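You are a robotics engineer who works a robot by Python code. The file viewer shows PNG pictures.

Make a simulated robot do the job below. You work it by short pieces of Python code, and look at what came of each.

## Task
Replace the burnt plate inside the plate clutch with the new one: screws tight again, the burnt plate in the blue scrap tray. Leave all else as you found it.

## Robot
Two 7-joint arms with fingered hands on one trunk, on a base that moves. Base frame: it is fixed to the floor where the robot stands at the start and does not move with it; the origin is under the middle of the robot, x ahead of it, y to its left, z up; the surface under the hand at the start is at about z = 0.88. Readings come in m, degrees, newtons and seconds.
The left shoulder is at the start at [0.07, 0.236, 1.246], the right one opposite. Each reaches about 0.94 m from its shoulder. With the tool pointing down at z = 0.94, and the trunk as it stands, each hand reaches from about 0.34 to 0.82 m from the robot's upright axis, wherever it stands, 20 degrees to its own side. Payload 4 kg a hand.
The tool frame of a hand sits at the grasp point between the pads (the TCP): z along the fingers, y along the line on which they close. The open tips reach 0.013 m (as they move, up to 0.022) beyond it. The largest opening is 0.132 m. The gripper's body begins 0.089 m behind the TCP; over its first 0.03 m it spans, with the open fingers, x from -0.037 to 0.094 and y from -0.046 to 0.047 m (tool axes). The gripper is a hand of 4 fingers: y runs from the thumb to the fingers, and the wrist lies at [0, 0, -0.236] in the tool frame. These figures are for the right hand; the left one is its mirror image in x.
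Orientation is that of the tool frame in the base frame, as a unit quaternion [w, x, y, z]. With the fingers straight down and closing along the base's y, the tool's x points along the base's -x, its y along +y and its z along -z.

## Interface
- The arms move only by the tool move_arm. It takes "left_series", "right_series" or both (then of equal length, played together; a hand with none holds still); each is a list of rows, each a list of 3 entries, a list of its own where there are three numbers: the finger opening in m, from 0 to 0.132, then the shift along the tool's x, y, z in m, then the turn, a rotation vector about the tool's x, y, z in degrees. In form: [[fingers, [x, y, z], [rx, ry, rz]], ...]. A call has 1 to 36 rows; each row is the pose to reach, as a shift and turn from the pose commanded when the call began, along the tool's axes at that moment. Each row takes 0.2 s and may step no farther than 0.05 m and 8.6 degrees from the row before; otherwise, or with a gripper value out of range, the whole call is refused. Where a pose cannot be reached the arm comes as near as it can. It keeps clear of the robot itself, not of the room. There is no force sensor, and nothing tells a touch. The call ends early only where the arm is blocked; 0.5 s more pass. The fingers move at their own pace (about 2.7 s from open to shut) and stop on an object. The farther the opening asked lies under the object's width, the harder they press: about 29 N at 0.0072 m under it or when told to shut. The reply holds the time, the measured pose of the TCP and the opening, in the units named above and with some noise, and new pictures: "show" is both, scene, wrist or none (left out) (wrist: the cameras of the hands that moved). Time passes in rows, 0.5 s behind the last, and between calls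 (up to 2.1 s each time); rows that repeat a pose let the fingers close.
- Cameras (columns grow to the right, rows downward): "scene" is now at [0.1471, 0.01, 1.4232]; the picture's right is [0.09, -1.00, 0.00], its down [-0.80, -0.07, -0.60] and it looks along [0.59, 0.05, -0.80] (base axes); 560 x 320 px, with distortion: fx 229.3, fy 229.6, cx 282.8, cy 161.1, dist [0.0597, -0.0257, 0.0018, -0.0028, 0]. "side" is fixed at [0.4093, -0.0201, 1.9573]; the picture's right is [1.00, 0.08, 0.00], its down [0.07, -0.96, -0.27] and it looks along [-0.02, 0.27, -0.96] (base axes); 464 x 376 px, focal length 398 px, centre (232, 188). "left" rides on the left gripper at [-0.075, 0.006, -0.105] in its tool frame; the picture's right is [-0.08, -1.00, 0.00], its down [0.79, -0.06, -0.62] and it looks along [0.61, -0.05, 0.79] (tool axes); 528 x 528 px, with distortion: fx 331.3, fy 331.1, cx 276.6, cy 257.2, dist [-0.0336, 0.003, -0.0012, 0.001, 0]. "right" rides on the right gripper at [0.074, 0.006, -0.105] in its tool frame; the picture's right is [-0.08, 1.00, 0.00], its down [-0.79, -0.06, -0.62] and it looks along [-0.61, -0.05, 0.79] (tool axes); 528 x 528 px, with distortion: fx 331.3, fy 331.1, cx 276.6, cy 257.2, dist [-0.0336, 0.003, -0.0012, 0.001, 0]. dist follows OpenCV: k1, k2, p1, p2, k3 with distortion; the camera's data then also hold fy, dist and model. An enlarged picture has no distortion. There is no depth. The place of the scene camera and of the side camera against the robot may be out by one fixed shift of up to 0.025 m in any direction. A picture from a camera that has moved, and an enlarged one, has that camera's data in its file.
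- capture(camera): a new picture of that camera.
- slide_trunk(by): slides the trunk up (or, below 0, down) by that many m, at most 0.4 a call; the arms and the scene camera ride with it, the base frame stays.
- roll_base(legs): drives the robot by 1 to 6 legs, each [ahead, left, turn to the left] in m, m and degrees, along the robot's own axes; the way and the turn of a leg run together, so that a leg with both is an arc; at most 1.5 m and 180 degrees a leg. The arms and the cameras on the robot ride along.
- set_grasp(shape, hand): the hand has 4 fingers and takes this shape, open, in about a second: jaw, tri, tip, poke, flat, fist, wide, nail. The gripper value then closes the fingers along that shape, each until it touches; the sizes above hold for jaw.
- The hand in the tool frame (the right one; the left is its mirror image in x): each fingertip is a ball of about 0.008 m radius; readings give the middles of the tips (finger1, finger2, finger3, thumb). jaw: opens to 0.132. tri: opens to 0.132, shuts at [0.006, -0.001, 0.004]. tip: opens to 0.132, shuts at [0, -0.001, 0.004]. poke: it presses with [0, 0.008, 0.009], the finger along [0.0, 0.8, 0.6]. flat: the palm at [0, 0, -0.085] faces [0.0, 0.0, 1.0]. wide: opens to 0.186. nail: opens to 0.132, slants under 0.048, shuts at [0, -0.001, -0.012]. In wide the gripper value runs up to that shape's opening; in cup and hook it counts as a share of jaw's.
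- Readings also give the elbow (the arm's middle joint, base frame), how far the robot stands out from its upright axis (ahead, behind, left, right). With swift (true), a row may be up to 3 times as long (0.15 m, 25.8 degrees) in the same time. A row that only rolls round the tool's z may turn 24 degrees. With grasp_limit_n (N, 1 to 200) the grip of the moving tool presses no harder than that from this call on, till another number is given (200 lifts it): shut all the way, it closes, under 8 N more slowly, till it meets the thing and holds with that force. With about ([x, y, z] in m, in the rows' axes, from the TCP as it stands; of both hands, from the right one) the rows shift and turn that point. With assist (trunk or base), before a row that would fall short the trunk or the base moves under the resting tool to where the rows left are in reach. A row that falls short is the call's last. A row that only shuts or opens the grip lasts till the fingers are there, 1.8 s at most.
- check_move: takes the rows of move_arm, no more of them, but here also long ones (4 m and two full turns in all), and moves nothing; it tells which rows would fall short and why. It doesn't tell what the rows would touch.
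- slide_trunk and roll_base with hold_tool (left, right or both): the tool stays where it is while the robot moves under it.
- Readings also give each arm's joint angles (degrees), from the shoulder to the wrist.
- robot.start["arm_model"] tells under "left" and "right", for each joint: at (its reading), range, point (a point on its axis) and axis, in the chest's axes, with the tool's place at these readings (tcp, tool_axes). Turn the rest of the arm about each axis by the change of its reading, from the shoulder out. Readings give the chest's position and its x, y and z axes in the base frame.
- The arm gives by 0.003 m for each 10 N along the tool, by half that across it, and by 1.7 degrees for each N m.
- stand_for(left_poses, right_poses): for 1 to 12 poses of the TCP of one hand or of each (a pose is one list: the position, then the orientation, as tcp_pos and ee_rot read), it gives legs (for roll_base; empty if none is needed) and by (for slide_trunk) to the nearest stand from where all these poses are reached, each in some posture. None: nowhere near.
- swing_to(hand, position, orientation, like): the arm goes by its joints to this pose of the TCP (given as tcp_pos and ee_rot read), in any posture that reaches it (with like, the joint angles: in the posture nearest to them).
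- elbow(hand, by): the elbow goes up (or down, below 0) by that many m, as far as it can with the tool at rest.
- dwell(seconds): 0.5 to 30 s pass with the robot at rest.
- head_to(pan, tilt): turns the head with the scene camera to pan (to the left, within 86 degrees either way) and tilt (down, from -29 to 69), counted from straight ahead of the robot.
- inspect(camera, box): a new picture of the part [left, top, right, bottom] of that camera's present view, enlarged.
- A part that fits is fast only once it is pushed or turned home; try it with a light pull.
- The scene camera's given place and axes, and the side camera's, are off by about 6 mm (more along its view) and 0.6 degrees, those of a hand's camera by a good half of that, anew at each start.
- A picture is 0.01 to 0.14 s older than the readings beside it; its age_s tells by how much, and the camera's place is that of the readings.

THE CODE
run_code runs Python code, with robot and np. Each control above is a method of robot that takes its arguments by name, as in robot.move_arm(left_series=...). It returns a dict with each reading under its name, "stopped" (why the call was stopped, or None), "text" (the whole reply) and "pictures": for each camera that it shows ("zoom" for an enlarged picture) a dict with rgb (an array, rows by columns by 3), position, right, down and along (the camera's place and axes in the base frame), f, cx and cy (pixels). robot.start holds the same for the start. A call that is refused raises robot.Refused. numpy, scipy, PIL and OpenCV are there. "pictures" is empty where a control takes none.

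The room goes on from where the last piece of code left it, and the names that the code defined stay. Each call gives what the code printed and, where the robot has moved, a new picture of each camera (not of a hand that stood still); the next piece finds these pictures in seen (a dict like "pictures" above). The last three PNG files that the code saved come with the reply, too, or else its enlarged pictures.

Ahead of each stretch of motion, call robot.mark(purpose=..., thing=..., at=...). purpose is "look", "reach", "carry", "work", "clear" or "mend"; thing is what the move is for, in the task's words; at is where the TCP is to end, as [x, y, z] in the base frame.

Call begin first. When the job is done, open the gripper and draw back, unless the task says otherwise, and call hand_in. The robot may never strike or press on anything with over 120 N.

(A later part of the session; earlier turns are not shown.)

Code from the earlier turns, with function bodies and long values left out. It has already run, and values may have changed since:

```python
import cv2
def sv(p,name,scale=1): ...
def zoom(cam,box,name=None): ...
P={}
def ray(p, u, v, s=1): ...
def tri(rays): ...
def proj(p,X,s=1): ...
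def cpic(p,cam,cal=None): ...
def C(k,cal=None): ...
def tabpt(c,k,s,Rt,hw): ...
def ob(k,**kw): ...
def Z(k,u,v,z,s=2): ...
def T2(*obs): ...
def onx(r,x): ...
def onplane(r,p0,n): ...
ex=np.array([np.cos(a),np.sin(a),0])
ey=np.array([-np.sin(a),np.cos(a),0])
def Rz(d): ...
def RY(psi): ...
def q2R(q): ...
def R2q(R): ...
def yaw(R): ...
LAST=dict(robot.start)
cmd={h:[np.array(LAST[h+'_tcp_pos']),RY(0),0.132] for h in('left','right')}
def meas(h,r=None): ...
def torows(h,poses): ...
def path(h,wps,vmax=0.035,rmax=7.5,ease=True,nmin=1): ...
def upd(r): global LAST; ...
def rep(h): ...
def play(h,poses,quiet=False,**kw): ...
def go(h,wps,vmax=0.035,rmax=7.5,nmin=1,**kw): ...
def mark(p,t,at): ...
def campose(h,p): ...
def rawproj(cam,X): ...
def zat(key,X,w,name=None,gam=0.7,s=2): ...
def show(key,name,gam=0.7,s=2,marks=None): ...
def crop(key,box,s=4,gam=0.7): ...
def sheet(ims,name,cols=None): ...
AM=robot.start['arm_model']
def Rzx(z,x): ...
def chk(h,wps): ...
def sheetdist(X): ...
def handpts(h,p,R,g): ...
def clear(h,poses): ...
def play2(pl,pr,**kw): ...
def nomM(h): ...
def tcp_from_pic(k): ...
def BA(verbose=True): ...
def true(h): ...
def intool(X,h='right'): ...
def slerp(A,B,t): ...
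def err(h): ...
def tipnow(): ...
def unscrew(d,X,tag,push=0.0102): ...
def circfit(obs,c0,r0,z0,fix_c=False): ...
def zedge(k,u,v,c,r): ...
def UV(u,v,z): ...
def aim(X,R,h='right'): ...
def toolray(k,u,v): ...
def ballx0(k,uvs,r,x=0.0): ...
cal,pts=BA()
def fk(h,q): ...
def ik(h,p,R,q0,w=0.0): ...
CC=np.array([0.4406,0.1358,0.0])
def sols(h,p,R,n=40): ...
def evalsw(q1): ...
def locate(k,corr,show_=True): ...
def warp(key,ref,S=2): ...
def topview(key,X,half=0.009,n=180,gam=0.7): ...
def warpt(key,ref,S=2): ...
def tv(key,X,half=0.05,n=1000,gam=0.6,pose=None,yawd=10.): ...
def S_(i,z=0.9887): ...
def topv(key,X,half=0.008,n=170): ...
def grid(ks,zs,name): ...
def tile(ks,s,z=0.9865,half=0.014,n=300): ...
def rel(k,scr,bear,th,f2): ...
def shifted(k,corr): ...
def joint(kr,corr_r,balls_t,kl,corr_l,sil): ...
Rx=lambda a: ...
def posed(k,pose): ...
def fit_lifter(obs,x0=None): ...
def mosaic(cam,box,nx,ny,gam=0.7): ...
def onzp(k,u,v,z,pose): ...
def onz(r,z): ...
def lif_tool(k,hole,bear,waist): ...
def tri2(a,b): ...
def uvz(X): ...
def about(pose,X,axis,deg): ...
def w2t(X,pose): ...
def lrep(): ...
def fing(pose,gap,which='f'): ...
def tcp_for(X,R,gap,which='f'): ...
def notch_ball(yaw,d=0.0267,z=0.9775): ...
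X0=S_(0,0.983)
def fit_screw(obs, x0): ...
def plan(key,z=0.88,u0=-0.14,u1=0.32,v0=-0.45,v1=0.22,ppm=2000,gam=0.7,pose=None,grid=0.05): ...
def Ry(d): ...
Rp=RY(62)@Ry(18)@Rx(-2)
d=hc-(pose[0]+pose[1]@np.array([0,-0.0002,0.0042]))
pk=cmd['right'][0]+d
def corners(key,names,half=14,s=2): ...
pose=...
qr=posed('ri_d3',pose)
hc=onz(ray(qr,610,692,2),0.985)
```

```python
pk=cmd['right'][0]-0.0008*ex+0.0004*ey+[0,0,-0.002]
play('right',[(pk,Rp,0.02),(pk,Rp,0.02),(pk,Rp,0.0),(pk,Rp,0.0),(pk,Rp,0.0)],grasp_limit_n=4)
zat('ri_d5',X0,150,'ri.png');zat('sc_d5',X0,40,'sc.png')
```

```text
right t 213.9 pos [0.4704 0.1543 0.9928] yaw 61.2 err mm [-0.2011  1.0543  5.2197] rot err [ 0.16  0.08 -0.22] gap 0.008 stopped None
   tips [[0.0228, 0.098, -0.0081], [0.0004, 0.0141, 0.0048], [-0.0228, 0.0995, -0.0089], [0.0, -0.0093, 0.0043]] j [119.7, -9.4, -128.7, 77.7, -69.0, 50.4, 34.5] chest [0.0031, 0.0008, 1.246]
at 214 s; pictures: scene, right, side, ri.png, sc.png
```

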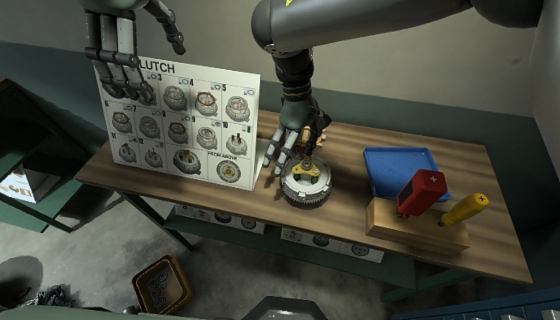

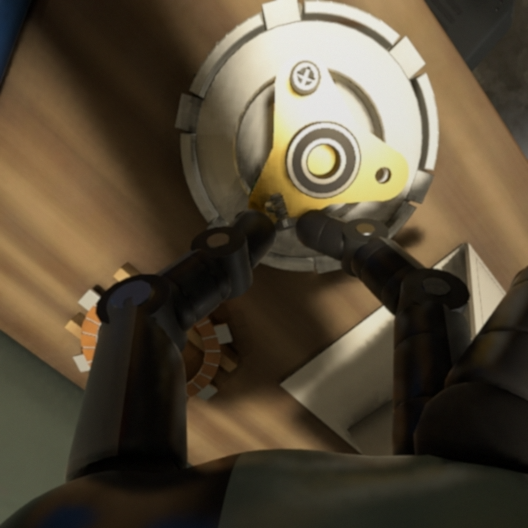

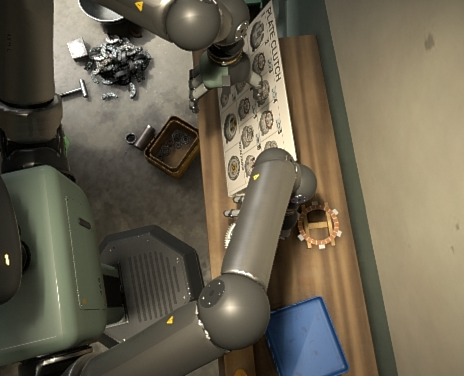

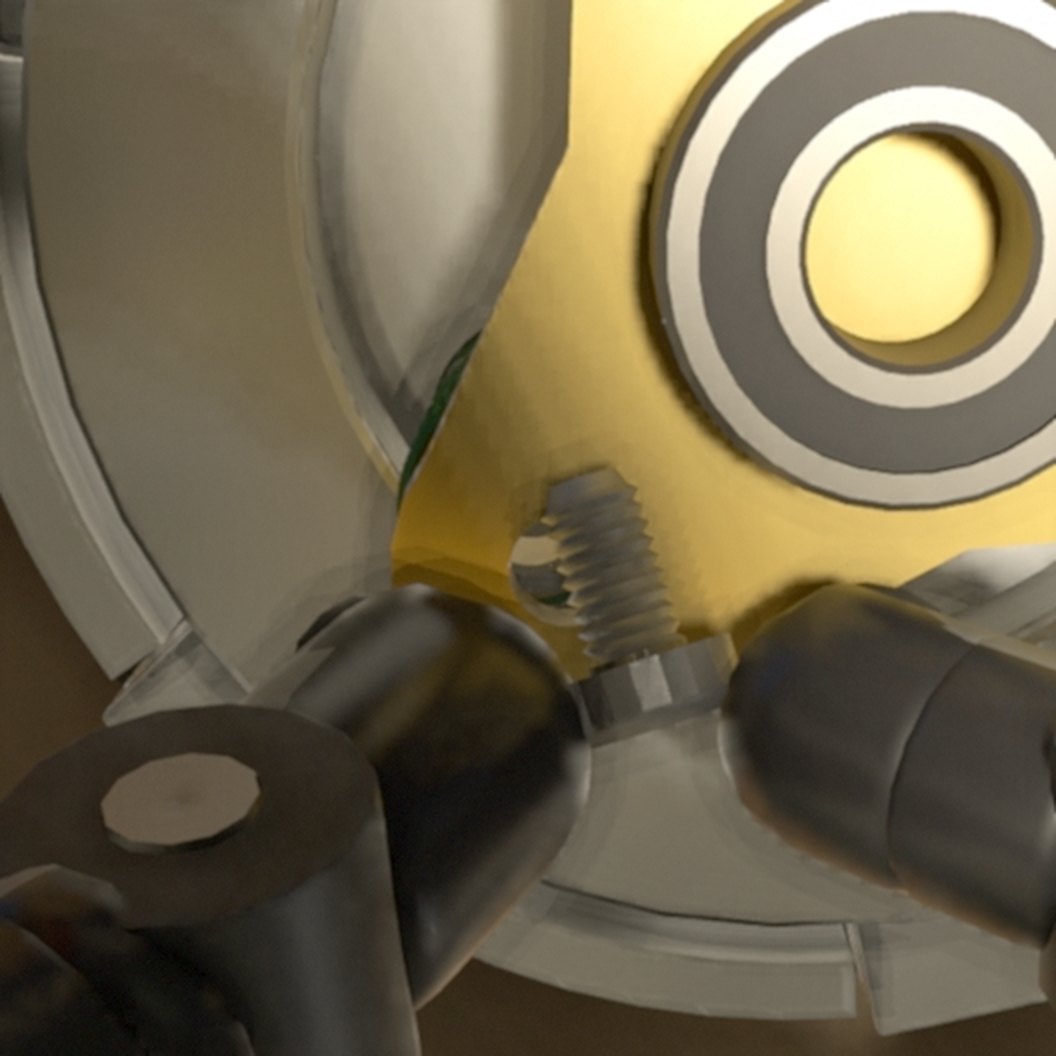

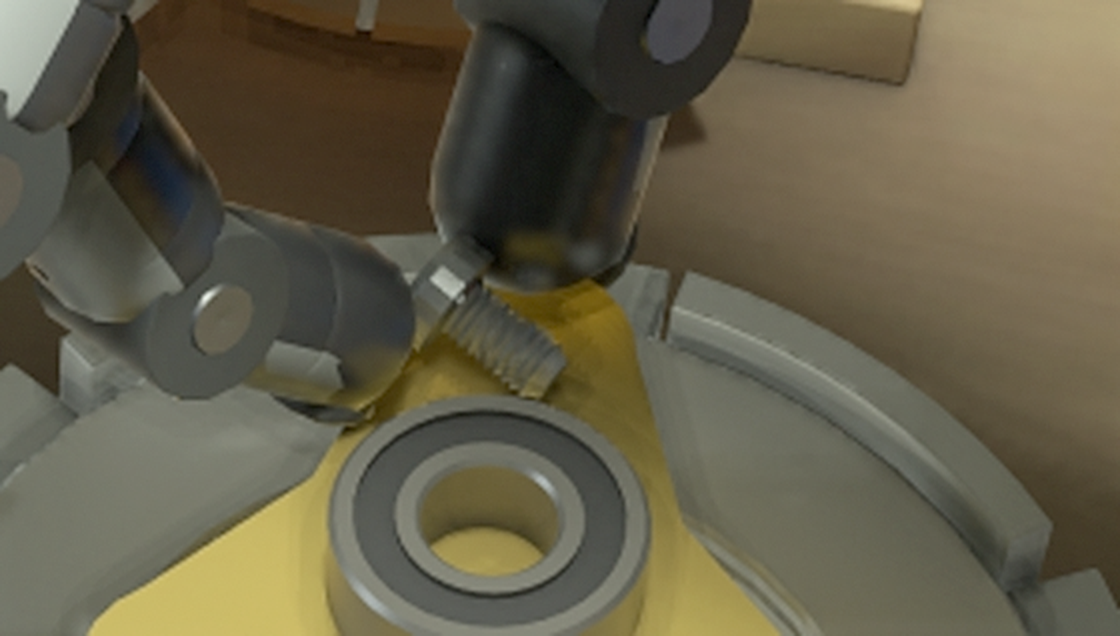

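```python
print(AM['right']['range']);print(LAST['text'][:1500])
zat('ri_d6',UV(0.029,0.012,0.986),60,'ri.png');zat('le_d6',X0,200,'le.png');zat('sc_d6',UV(0.05,0.05,1.1),200,'sc.png')
```

```text
[[-66.0, 170.0], [-23.0, 147.0], [-147.0, 147.0], [2.0, 144.0], [-84.0, 84.0], [-115.0, 115.0], [-172.0, 172.0]]
time_s: 213.9
left_tcp_pos: [0.3594, 0.3857, 1.2279]
left_ee_rot: [0.002, 0.755, -0.656, 0.0]
left_finger_gap: 0.1094
left_shape: jaw
left_fingertips: [[-0.0233, 0.0626, 0.0057], [0.0001, 0.063, 0.0048], [0.023, 0.062, 0.0059], [-0.0002, -0.0649, 0.0034]]
left_joint angles: [-21.6, 146.2, 46.0, 105.8, -81.1, 50.8, -46.2]
left_elbow: [0.0654, 0.4536, 1.5184]
right_tcp_pos: [0.4704, 0.1543, 0.9928]
right_ee_rot: [-0.143, -0.505, 0.849, -0.064]
right_finger_gap: 0.008
right_shape: tip
right_fingertips: [[0.0228, 0.098, -0.0081], [0.0004, 0.0141, 0.0048], [-0.0228, 0.0995, -0.0089], [0.0, -0.0093, 0.0043]]
right_joint angles: [119.7, -9.4, -128.7, 77.7, -69.0, 50.4, 34.5]
right_elbow: [0.4042, -0.0322, 1.3986]
right joints allow a turn about the tool's z of: [140.0, -220.0]
trunk travel left (down, up): [-0.726, 0.214]
robot x, y, heading: [-0.0006, 0.0046, 17.9]
stands out: [0.607, 0.288, 0.494, 0.3]
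chest position: [0.0031, 0.0008, 1.246]
chest axes: [[0.9507, 0.3102, -0.0029], [-0.3102, 0.9507, -0.0014], [0.0023, 0.0022, 1.0]]
head pan, tilt: [5.3, 53.1]
at 214 s; pictures: ri.png, le.png, sc.png
```

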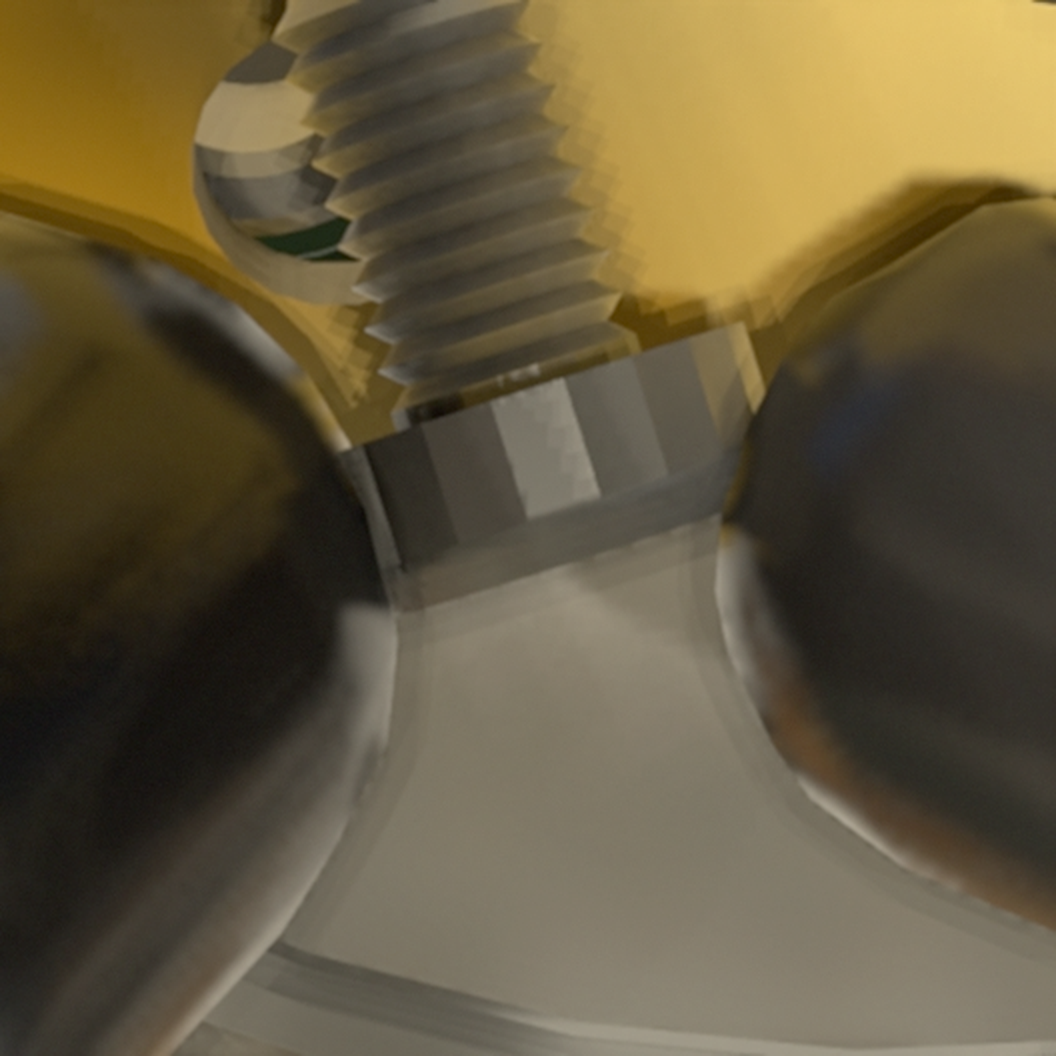

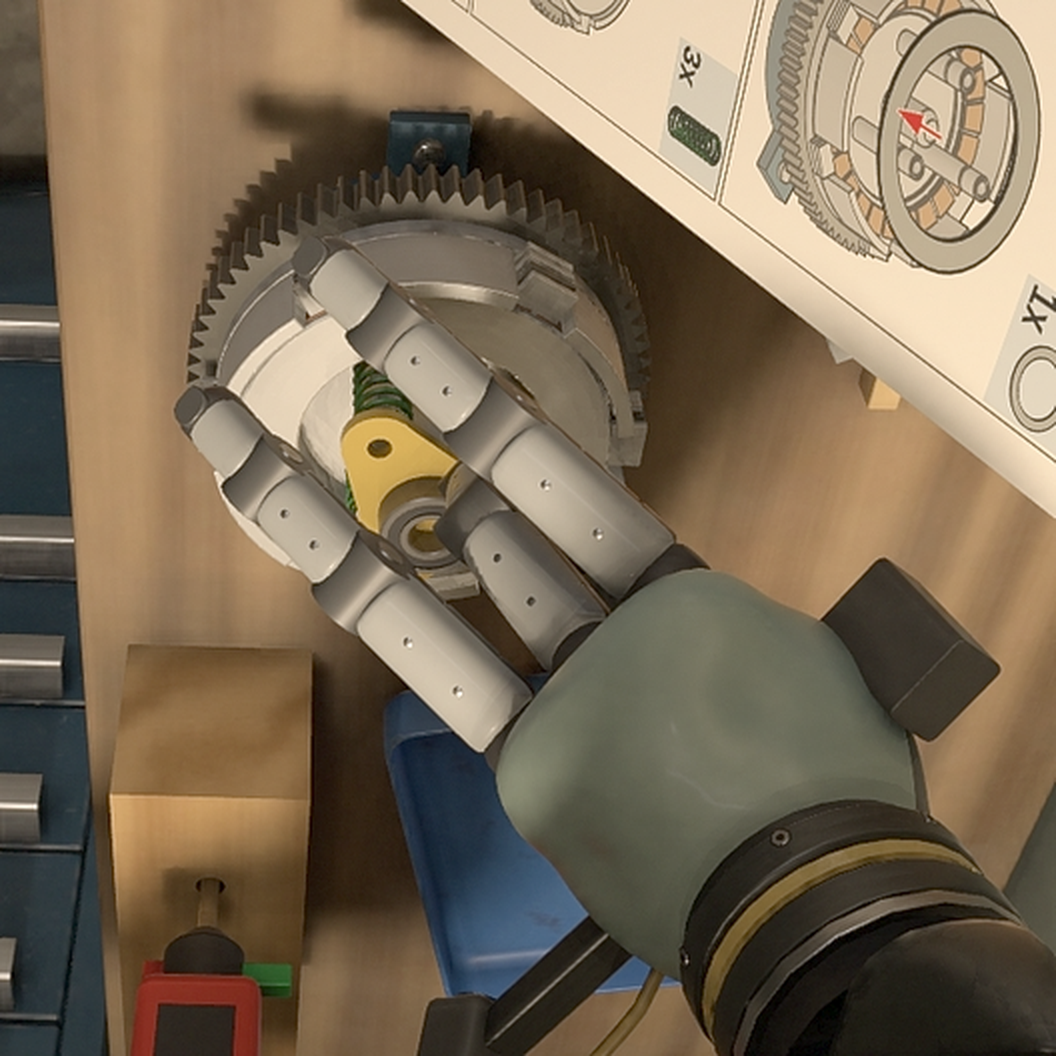

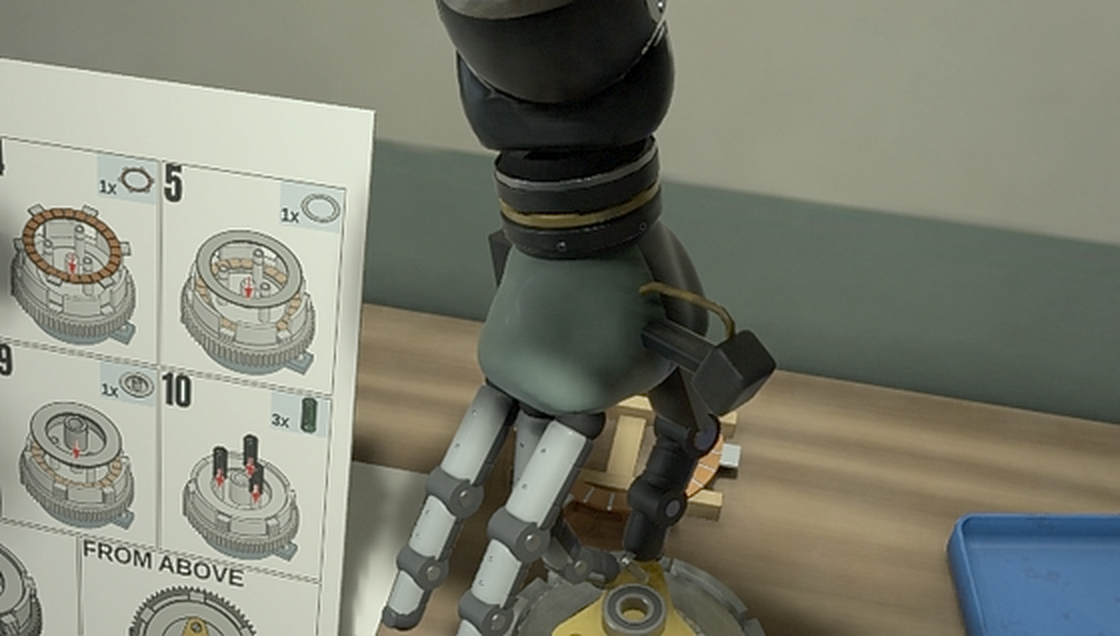

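```python
def autoloc(key,ref,refpose,marks,half=22,show_=False):
    """match patches around landmarks from a reference picture (known pose) into a new one, then locate."""
    q0=posed(ref,refpose);q1=C(key);out=[]
    g0=cv2.cvtColor(P[ref]['rgb'],cv2.COLOR_RGB2GRAY).astype(np.float32);g1=cv2.cvtColor(P[key]['rgb'],cv2.COLOR_RGB2GRAY).astype(np.float32)
    for X in marks:
        n=61;g=np.linspace(-0.006,0.006,n);gg=np.linspace(-0.011,0.011,111)
        def samp(im,q,g):
            W=X+g[None,:,None]*ex+g[:,None,None]*ey;uv=proj(q,W.reshape(-1,3),1).reshape(len(g),len(g),2).astype(np.float32)
            if uv.min()<0 or uv[...,0].max()>im.shape[1]-1 or uv[...,1].max()>im.shape[0]-1: return None
            return cv2.remap(im,uv[...,0],uv[...,1],cv2.INTER_CUBIC)
        a=samp(g0,q0,g);b=samp(g1,q1,gg)
        if a is None or b is None: continue
        r=cv2.matchTemplate(b,a,cv2.TM_CCOEFF_NORMED);j,i=np.unravel_index(r.argmax(),r.shape)
        if r.max()<0.75 or i in(0,50) or j in(0,50): continue
        di=(r[j,i-1]-r[j,i+1])/(2*(r[j,i-1]-2*r[j,i]+r[j,i+1]));dj=(r[j-1,i]-r[j+1,i])/(2*(r[j-1,i]-2*r[j,i]+r[j+1,i]))
        Y=X+(i+di-25)*0.0002*ex+(j+dj-25)*0.0002*ey;u,v=proj(q1,Y,2);out.append((X,u,v))
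    print(len(out),'marks');return locate(key,out)
TABS=[pts[k] for k in sorted(pts) if k.startswith('T')]
pose_d4=pose
zat('ri_d7',np.array([*CC[:2],0.96]),330,'ri.png')
pose=autoloc('ri_d7','ri_d4',pose_d4,TABS+[S_(2,0.9887)])
print(uvz(pose[0]),uvz(cmd['right'][0]));print('err',uvz(CC+pose[0]-cmd['right'][0]))
qr=posed('ri_d6',pose);qs=C('sc_d5')
print('finger',ballx0('ri_d6',[(716,590),(770,380),(760,720),(850,285),(900,860)],0.0082)*1000,'thumb',ballx0('ri_d6',[(397,660),(345,450),(250,325),(100,235)],0.0093)*1000)
hc=onz(ray(qr,555,470,2),0.9847);print(uvz(hc),np.round(w2t(hc,pose)*1000,1))
```

```text
7 marks
locate: shift mm [-0.4809  0.4052 -0.1725] yaw 0.25 res [-2.6  0.5 10.1 -2.7 -1.8  1.5 -1.4  1.7 -0.2  1.4 -1.2 -2.2 -1.4 -0.2]
[ 31.5  12.7 992.5] [ 32.6  12.  987.6]
err [-1.1  0.7  5. ]
finger [14.5011  4.1686] thumb [-10.5209   3.6674]
[ 27.4  12.1 984.7] [0.4 2.6 8.5]
at 214 s; pictures: ri.png
```

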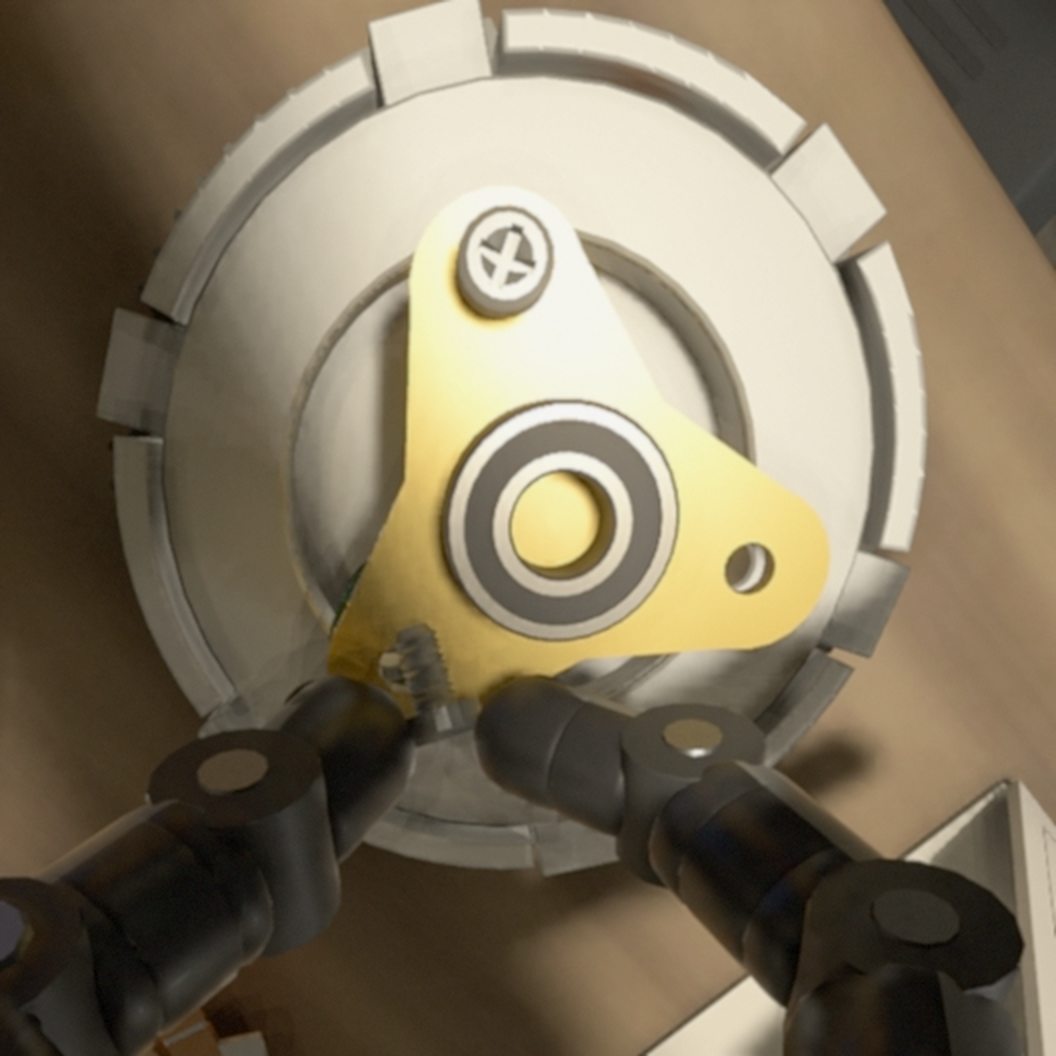

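```python
pk=cmd['right'][0].copy()
play('right',[(pk+[0,0,dz],Rp,0.0) for dz in(0.002,0.004,0.0055,0.007,0.0085)])
zat('ri_d8',UV(0.029,0.012,0.99),90,'ri.png');zat('sc_d8',X0,40,'sc.png')
```

```text
right t 215.4 pos [0.4693 0.1531 0.9978] yaw 61.2 err mm [-1.3011 -0.1457  1.7197] rot err [ 0.02 -0.13 -0.18] gap 0.0033 stopped None
   tips [[0.0235, 0.0919, -0.0036], [0.0, 0.0099, 0.0036], [-0.0232, 0.0929, -0.005], [0.0003, -0.0076, 0.0031]] j [120.4, -9.1, -128.2, 78.5, -69.4, 50.5, 34.6] chest [0.0037, 0.0009, 1.246]
at 215 s; pictures: scene, right, side, ri.png, sc.png
```

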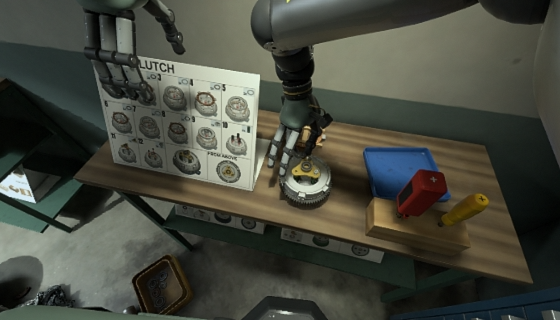

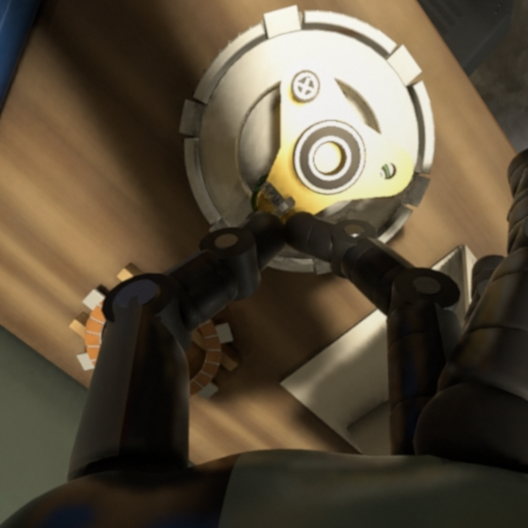

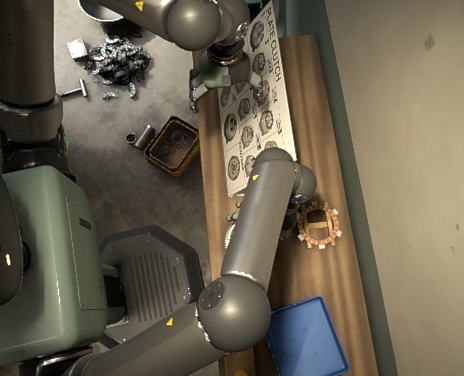

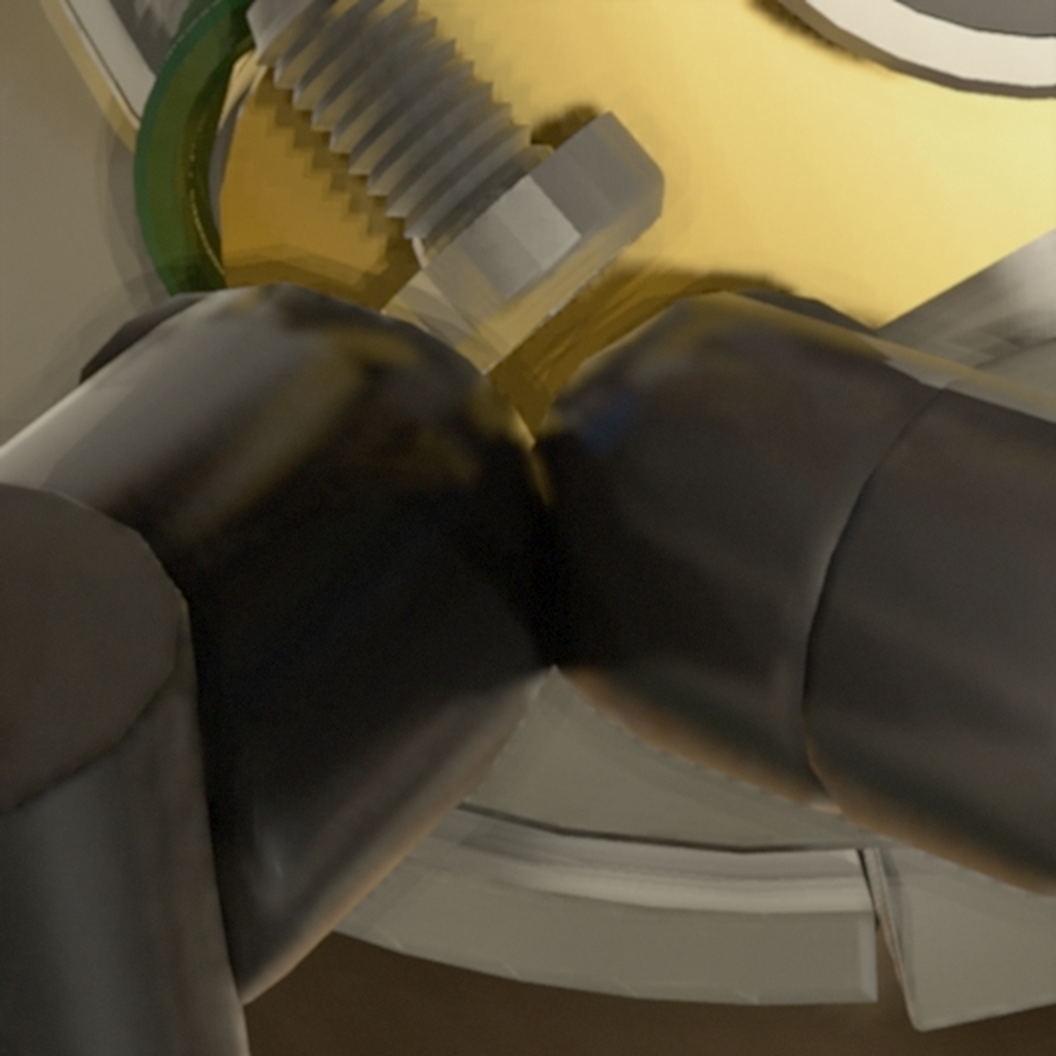

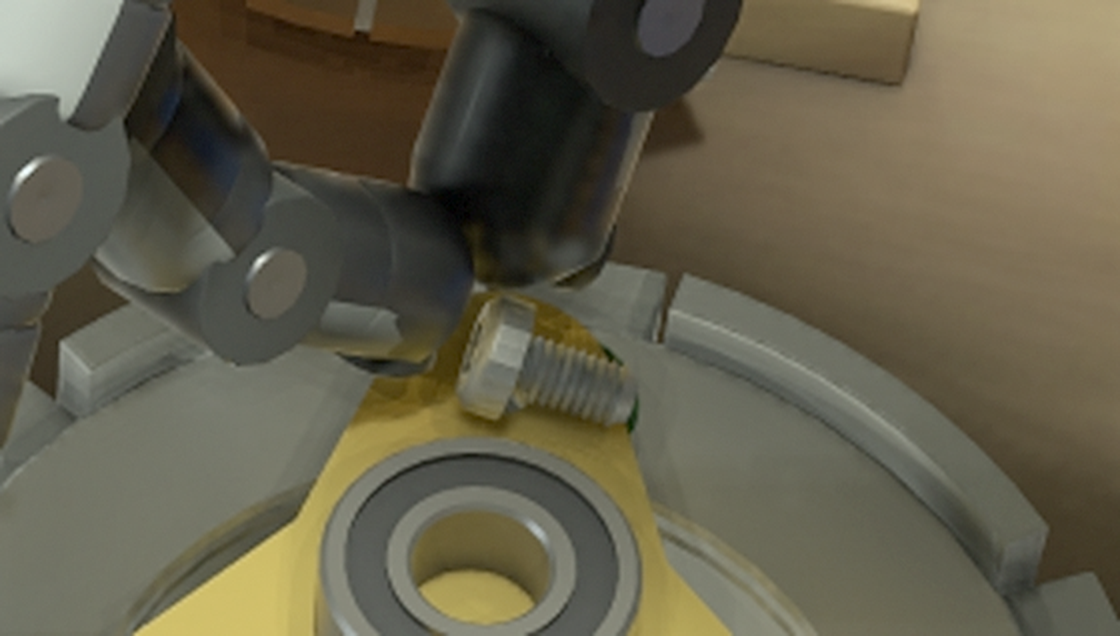

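```python
mark('reach','last screw: pull it from its post',S_(2,0.985))
R76=RY(76)
p0_=cmd['right'][0]
hov=S_(2,1.025)
go('right',[(p0_+[0,0,0.018],Rp,0.012),(hov,R76,0.04)],vmax=0.02,rmax=6)
r=robot.set_grasp(shape='nail',hand='right');upd(r);cmd['right'][2]=0.132;rep('right')
play('right',[(hov+[0,0,-0.004*i],R76,g_) for i,g_ in zip((1,2,3,4,5),(0.11,0.09,0.07,0.045,0.024))]+[(hov+[0,0,-0.02],R76,0.024)]*3)
zat('ri_e1',S_(2,1.0),300,'ri.png');zat('le_e1',S_(2,1.0),110,'le.png');zat('sc_e1',S_(2,1.0),60,'sc.png')
```

```text
right t 217.1 pos [0.4292 0.1112 1.0266] yaw 76.0 err mm [-2.2438  0.6938  1.6   ] rot err [ 0.16 -0.02  0.03] gap 0.0369 stopped None
   tips [[0.023, 0.1028, -0.012], [0.0002, 0.0266, 0.0047], [-0.0229, 0.1014, -0.0117], [0.0001, -0.0278, 0.0037]] j [128.2, 13.2, -117.1, 114.0, -59.0, 26.9, 41.5] chest [0.0037, 0.0016, 1.2457]
right t 218.0 pos [0.4289 0.1112 1.0264] yaw 76.0 err mm [-2.5438  0.6938  1.4   ] rot err [-0.14  0.18  0.03] gap 0.1312 stopped None
   tips [[0.023, 0.1028, -0.012], [0.0, 0.0728, 0.0057], [-0.0229, 0.1014, -0.0117], [0.0001, -0.0726, 0.0051]] j [128.1, 13.1, -117.1, 113.9, -59.0, 27.0, 41.4] chest [0.0036, 0.0018, 1.2457]
right t 220.1 pos [0.4289 0.11   1.0051] yaw 76.0 err mm [-2.5438 -0.5062  0.1   ] rot err [-0.14  0.18  0.03] gap 0.0392 stopped None
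   tips [[0.023, 0.1028, -0.012], [-0.0008, 0.0211, -0.0105], [-0.0229, 0.1014, -0.0117], [-0.0003, -0.03, -0.0125]] j [125.8, 12.6, -118.1, 113.9, -58.3, 24.3, 41.5] chest [0.0036, 0.0018, 1.2457]
at 220 s; pictures: scene, right, side, ri.png, le.png, sc.png
```

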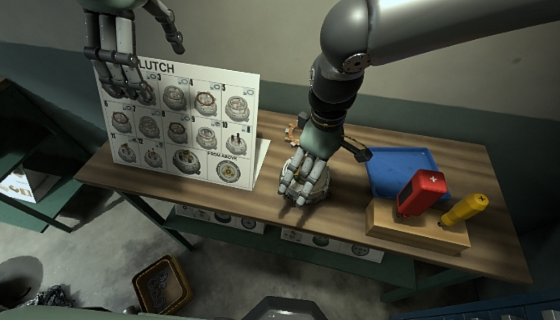

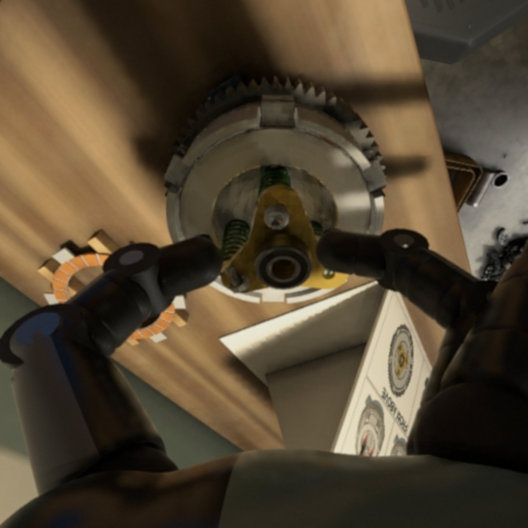

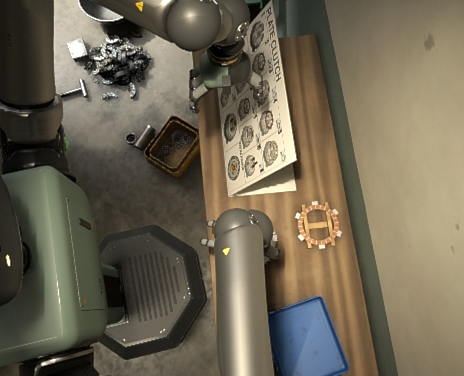

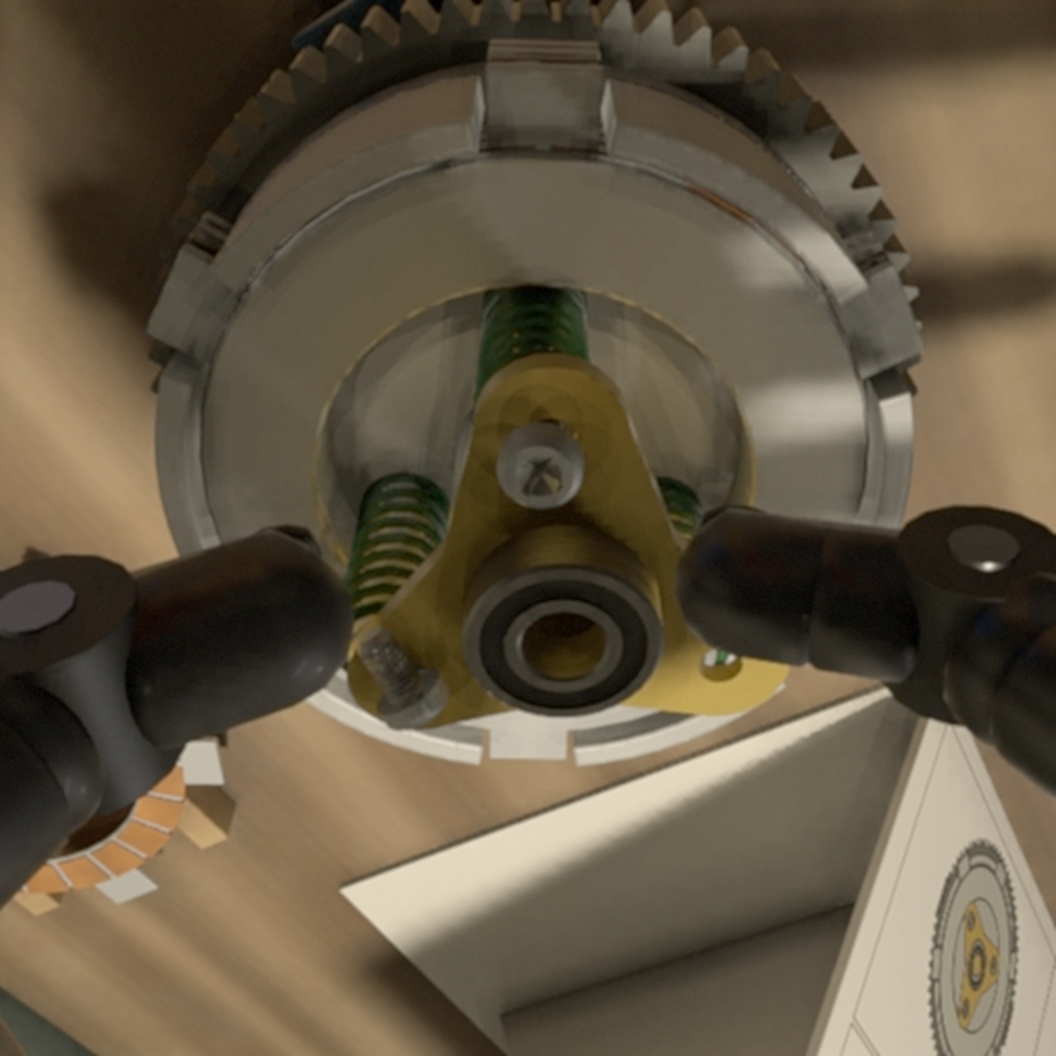

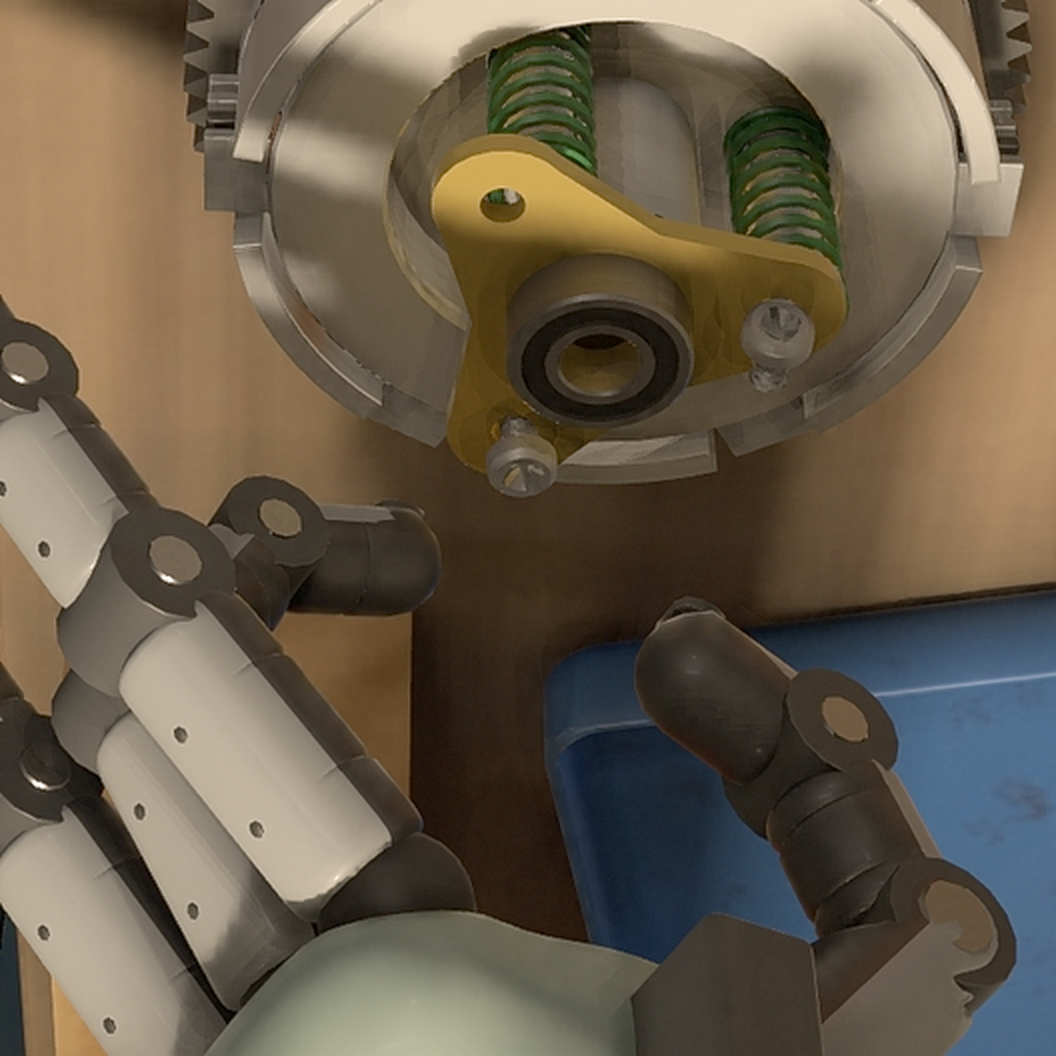

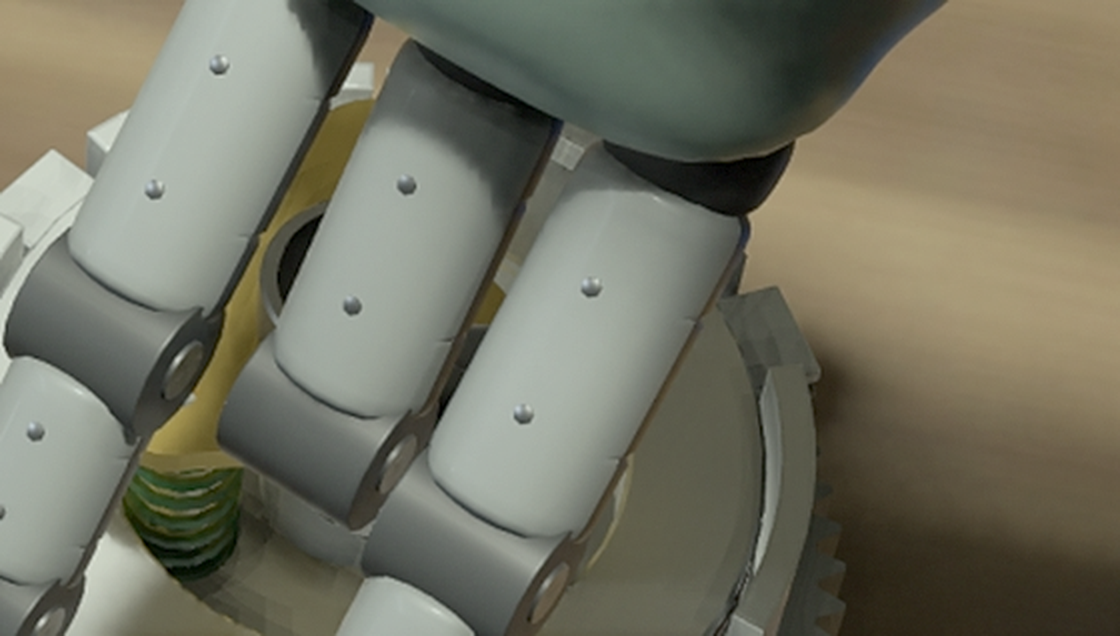

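```python
r=robot.capture(camera='right');print({k:v for k,v in r.items() if k.startswith('right_f')})
pp,RR=meas('right')
zat('ri_e2',pp+RR@np.array([0,0,-0.012]),150,'ri.png');zat('le_e2',pp+RR@np.array([0,0.018,-0.012]),35,'le.png');zat('le_e3',pp+RR@np.array([0,-0.022,-0.012]),35,'le2.png')
```

```text
{}
at 220 s; pictures: ri.png, le.png, le2.png
```

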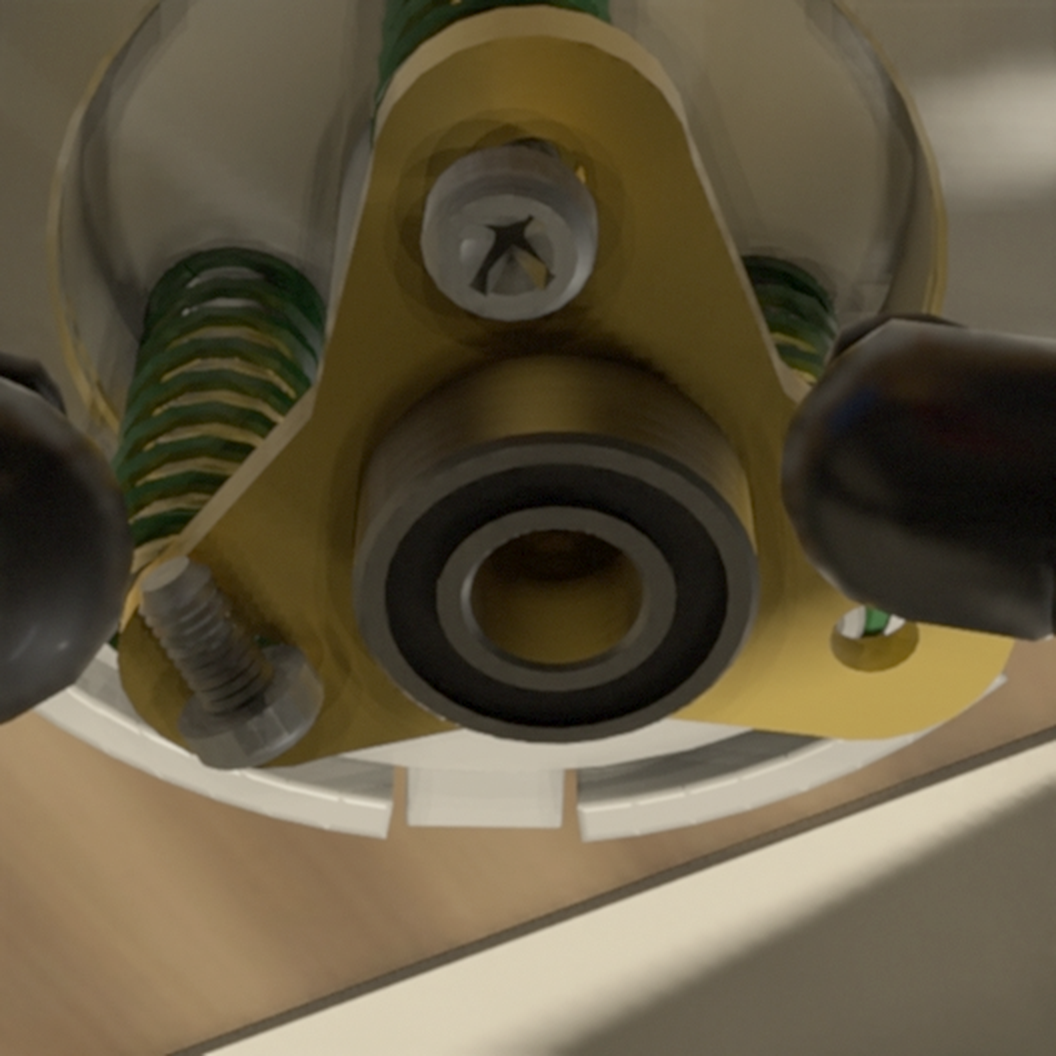

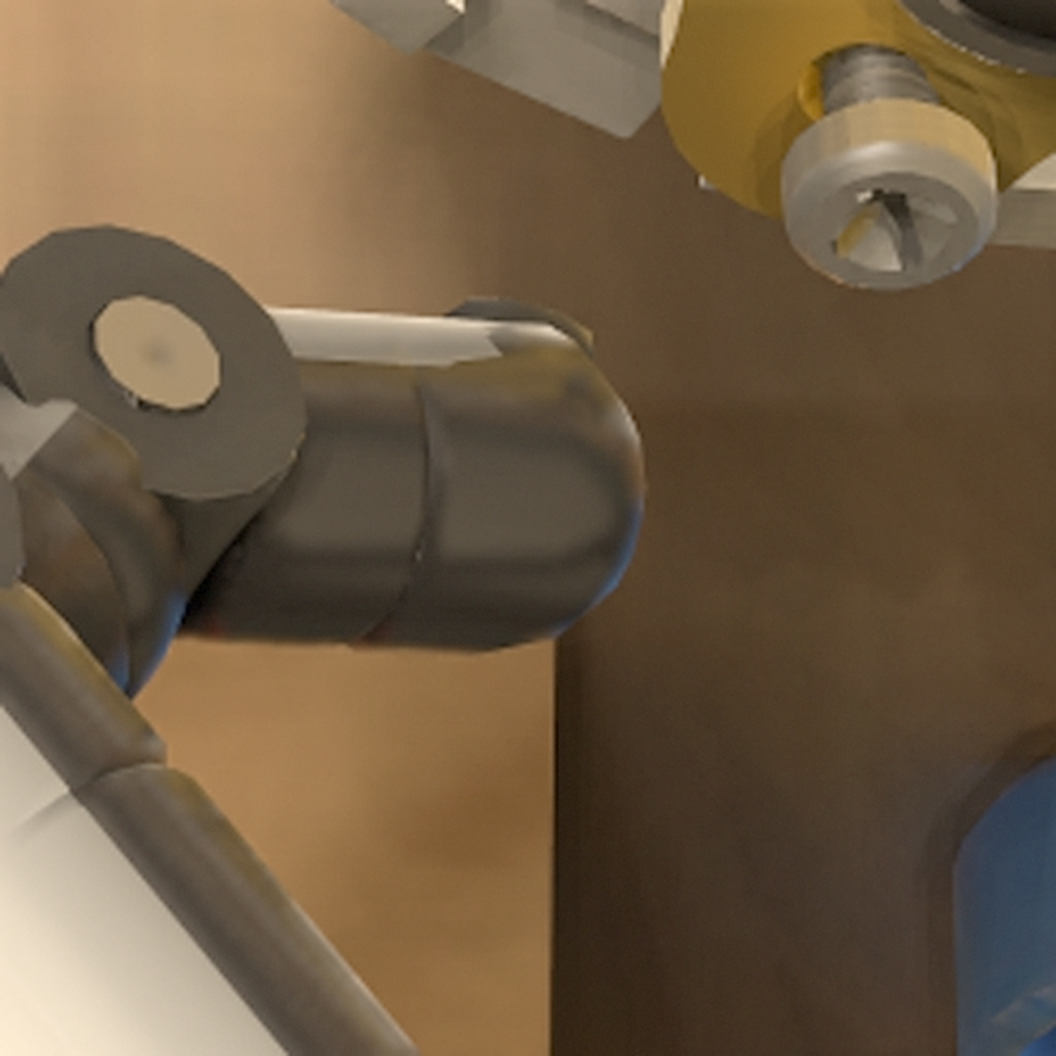

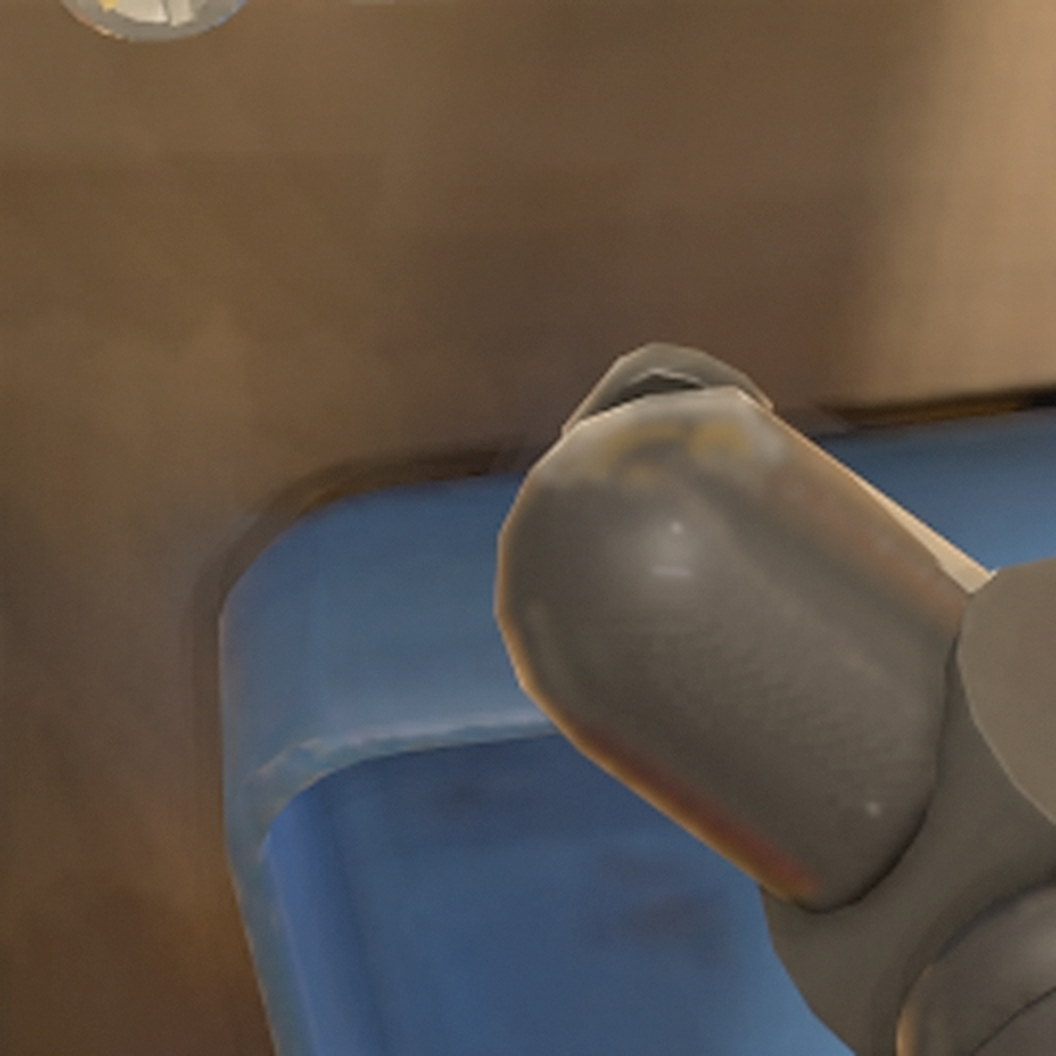

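```python
E=(-0.0020*ex-0.0008*ey+np.array([0,0,0.0008]))
tg=S_(2,0.9785)-R76@np.array([0,-0.0015,0])-E
go('right',[(tg+[0,0,0.008],R76,0.024),(tg,R76,0.024)],vmax=0.008)
zat('ri_e4',np.array([*CC[:2],0.965]),340,'ri.png');zat('le_e4',S_(2,0.985),50,'le.png');zat('ri_e5',S_(2,0.985),110,'ri2.png')
```

```text
right t 221.7 pos [0.4307 0.112  0.9779] yaw 76.0 err mm [-1.119  -0.0043  0.2   ] rot err [-0.14  0.18  0.03] gap 0.0241 stopped None
   tips [[0.0231, 0.101, -0.0098], [-0.0011, 0.0196, -0.0106], [-0.0229, 0.1014, -0.0117], [0.0001, -0.0216, -0.0126]] j [123.1, 11.3, -120.3, 113.5, -56.3, 21.0, 41.9] chest [0.0037, 0.0025, 1.2471]
at 222 s; pictures: scene, right, side, ri.png, le.png, ri2.png
```

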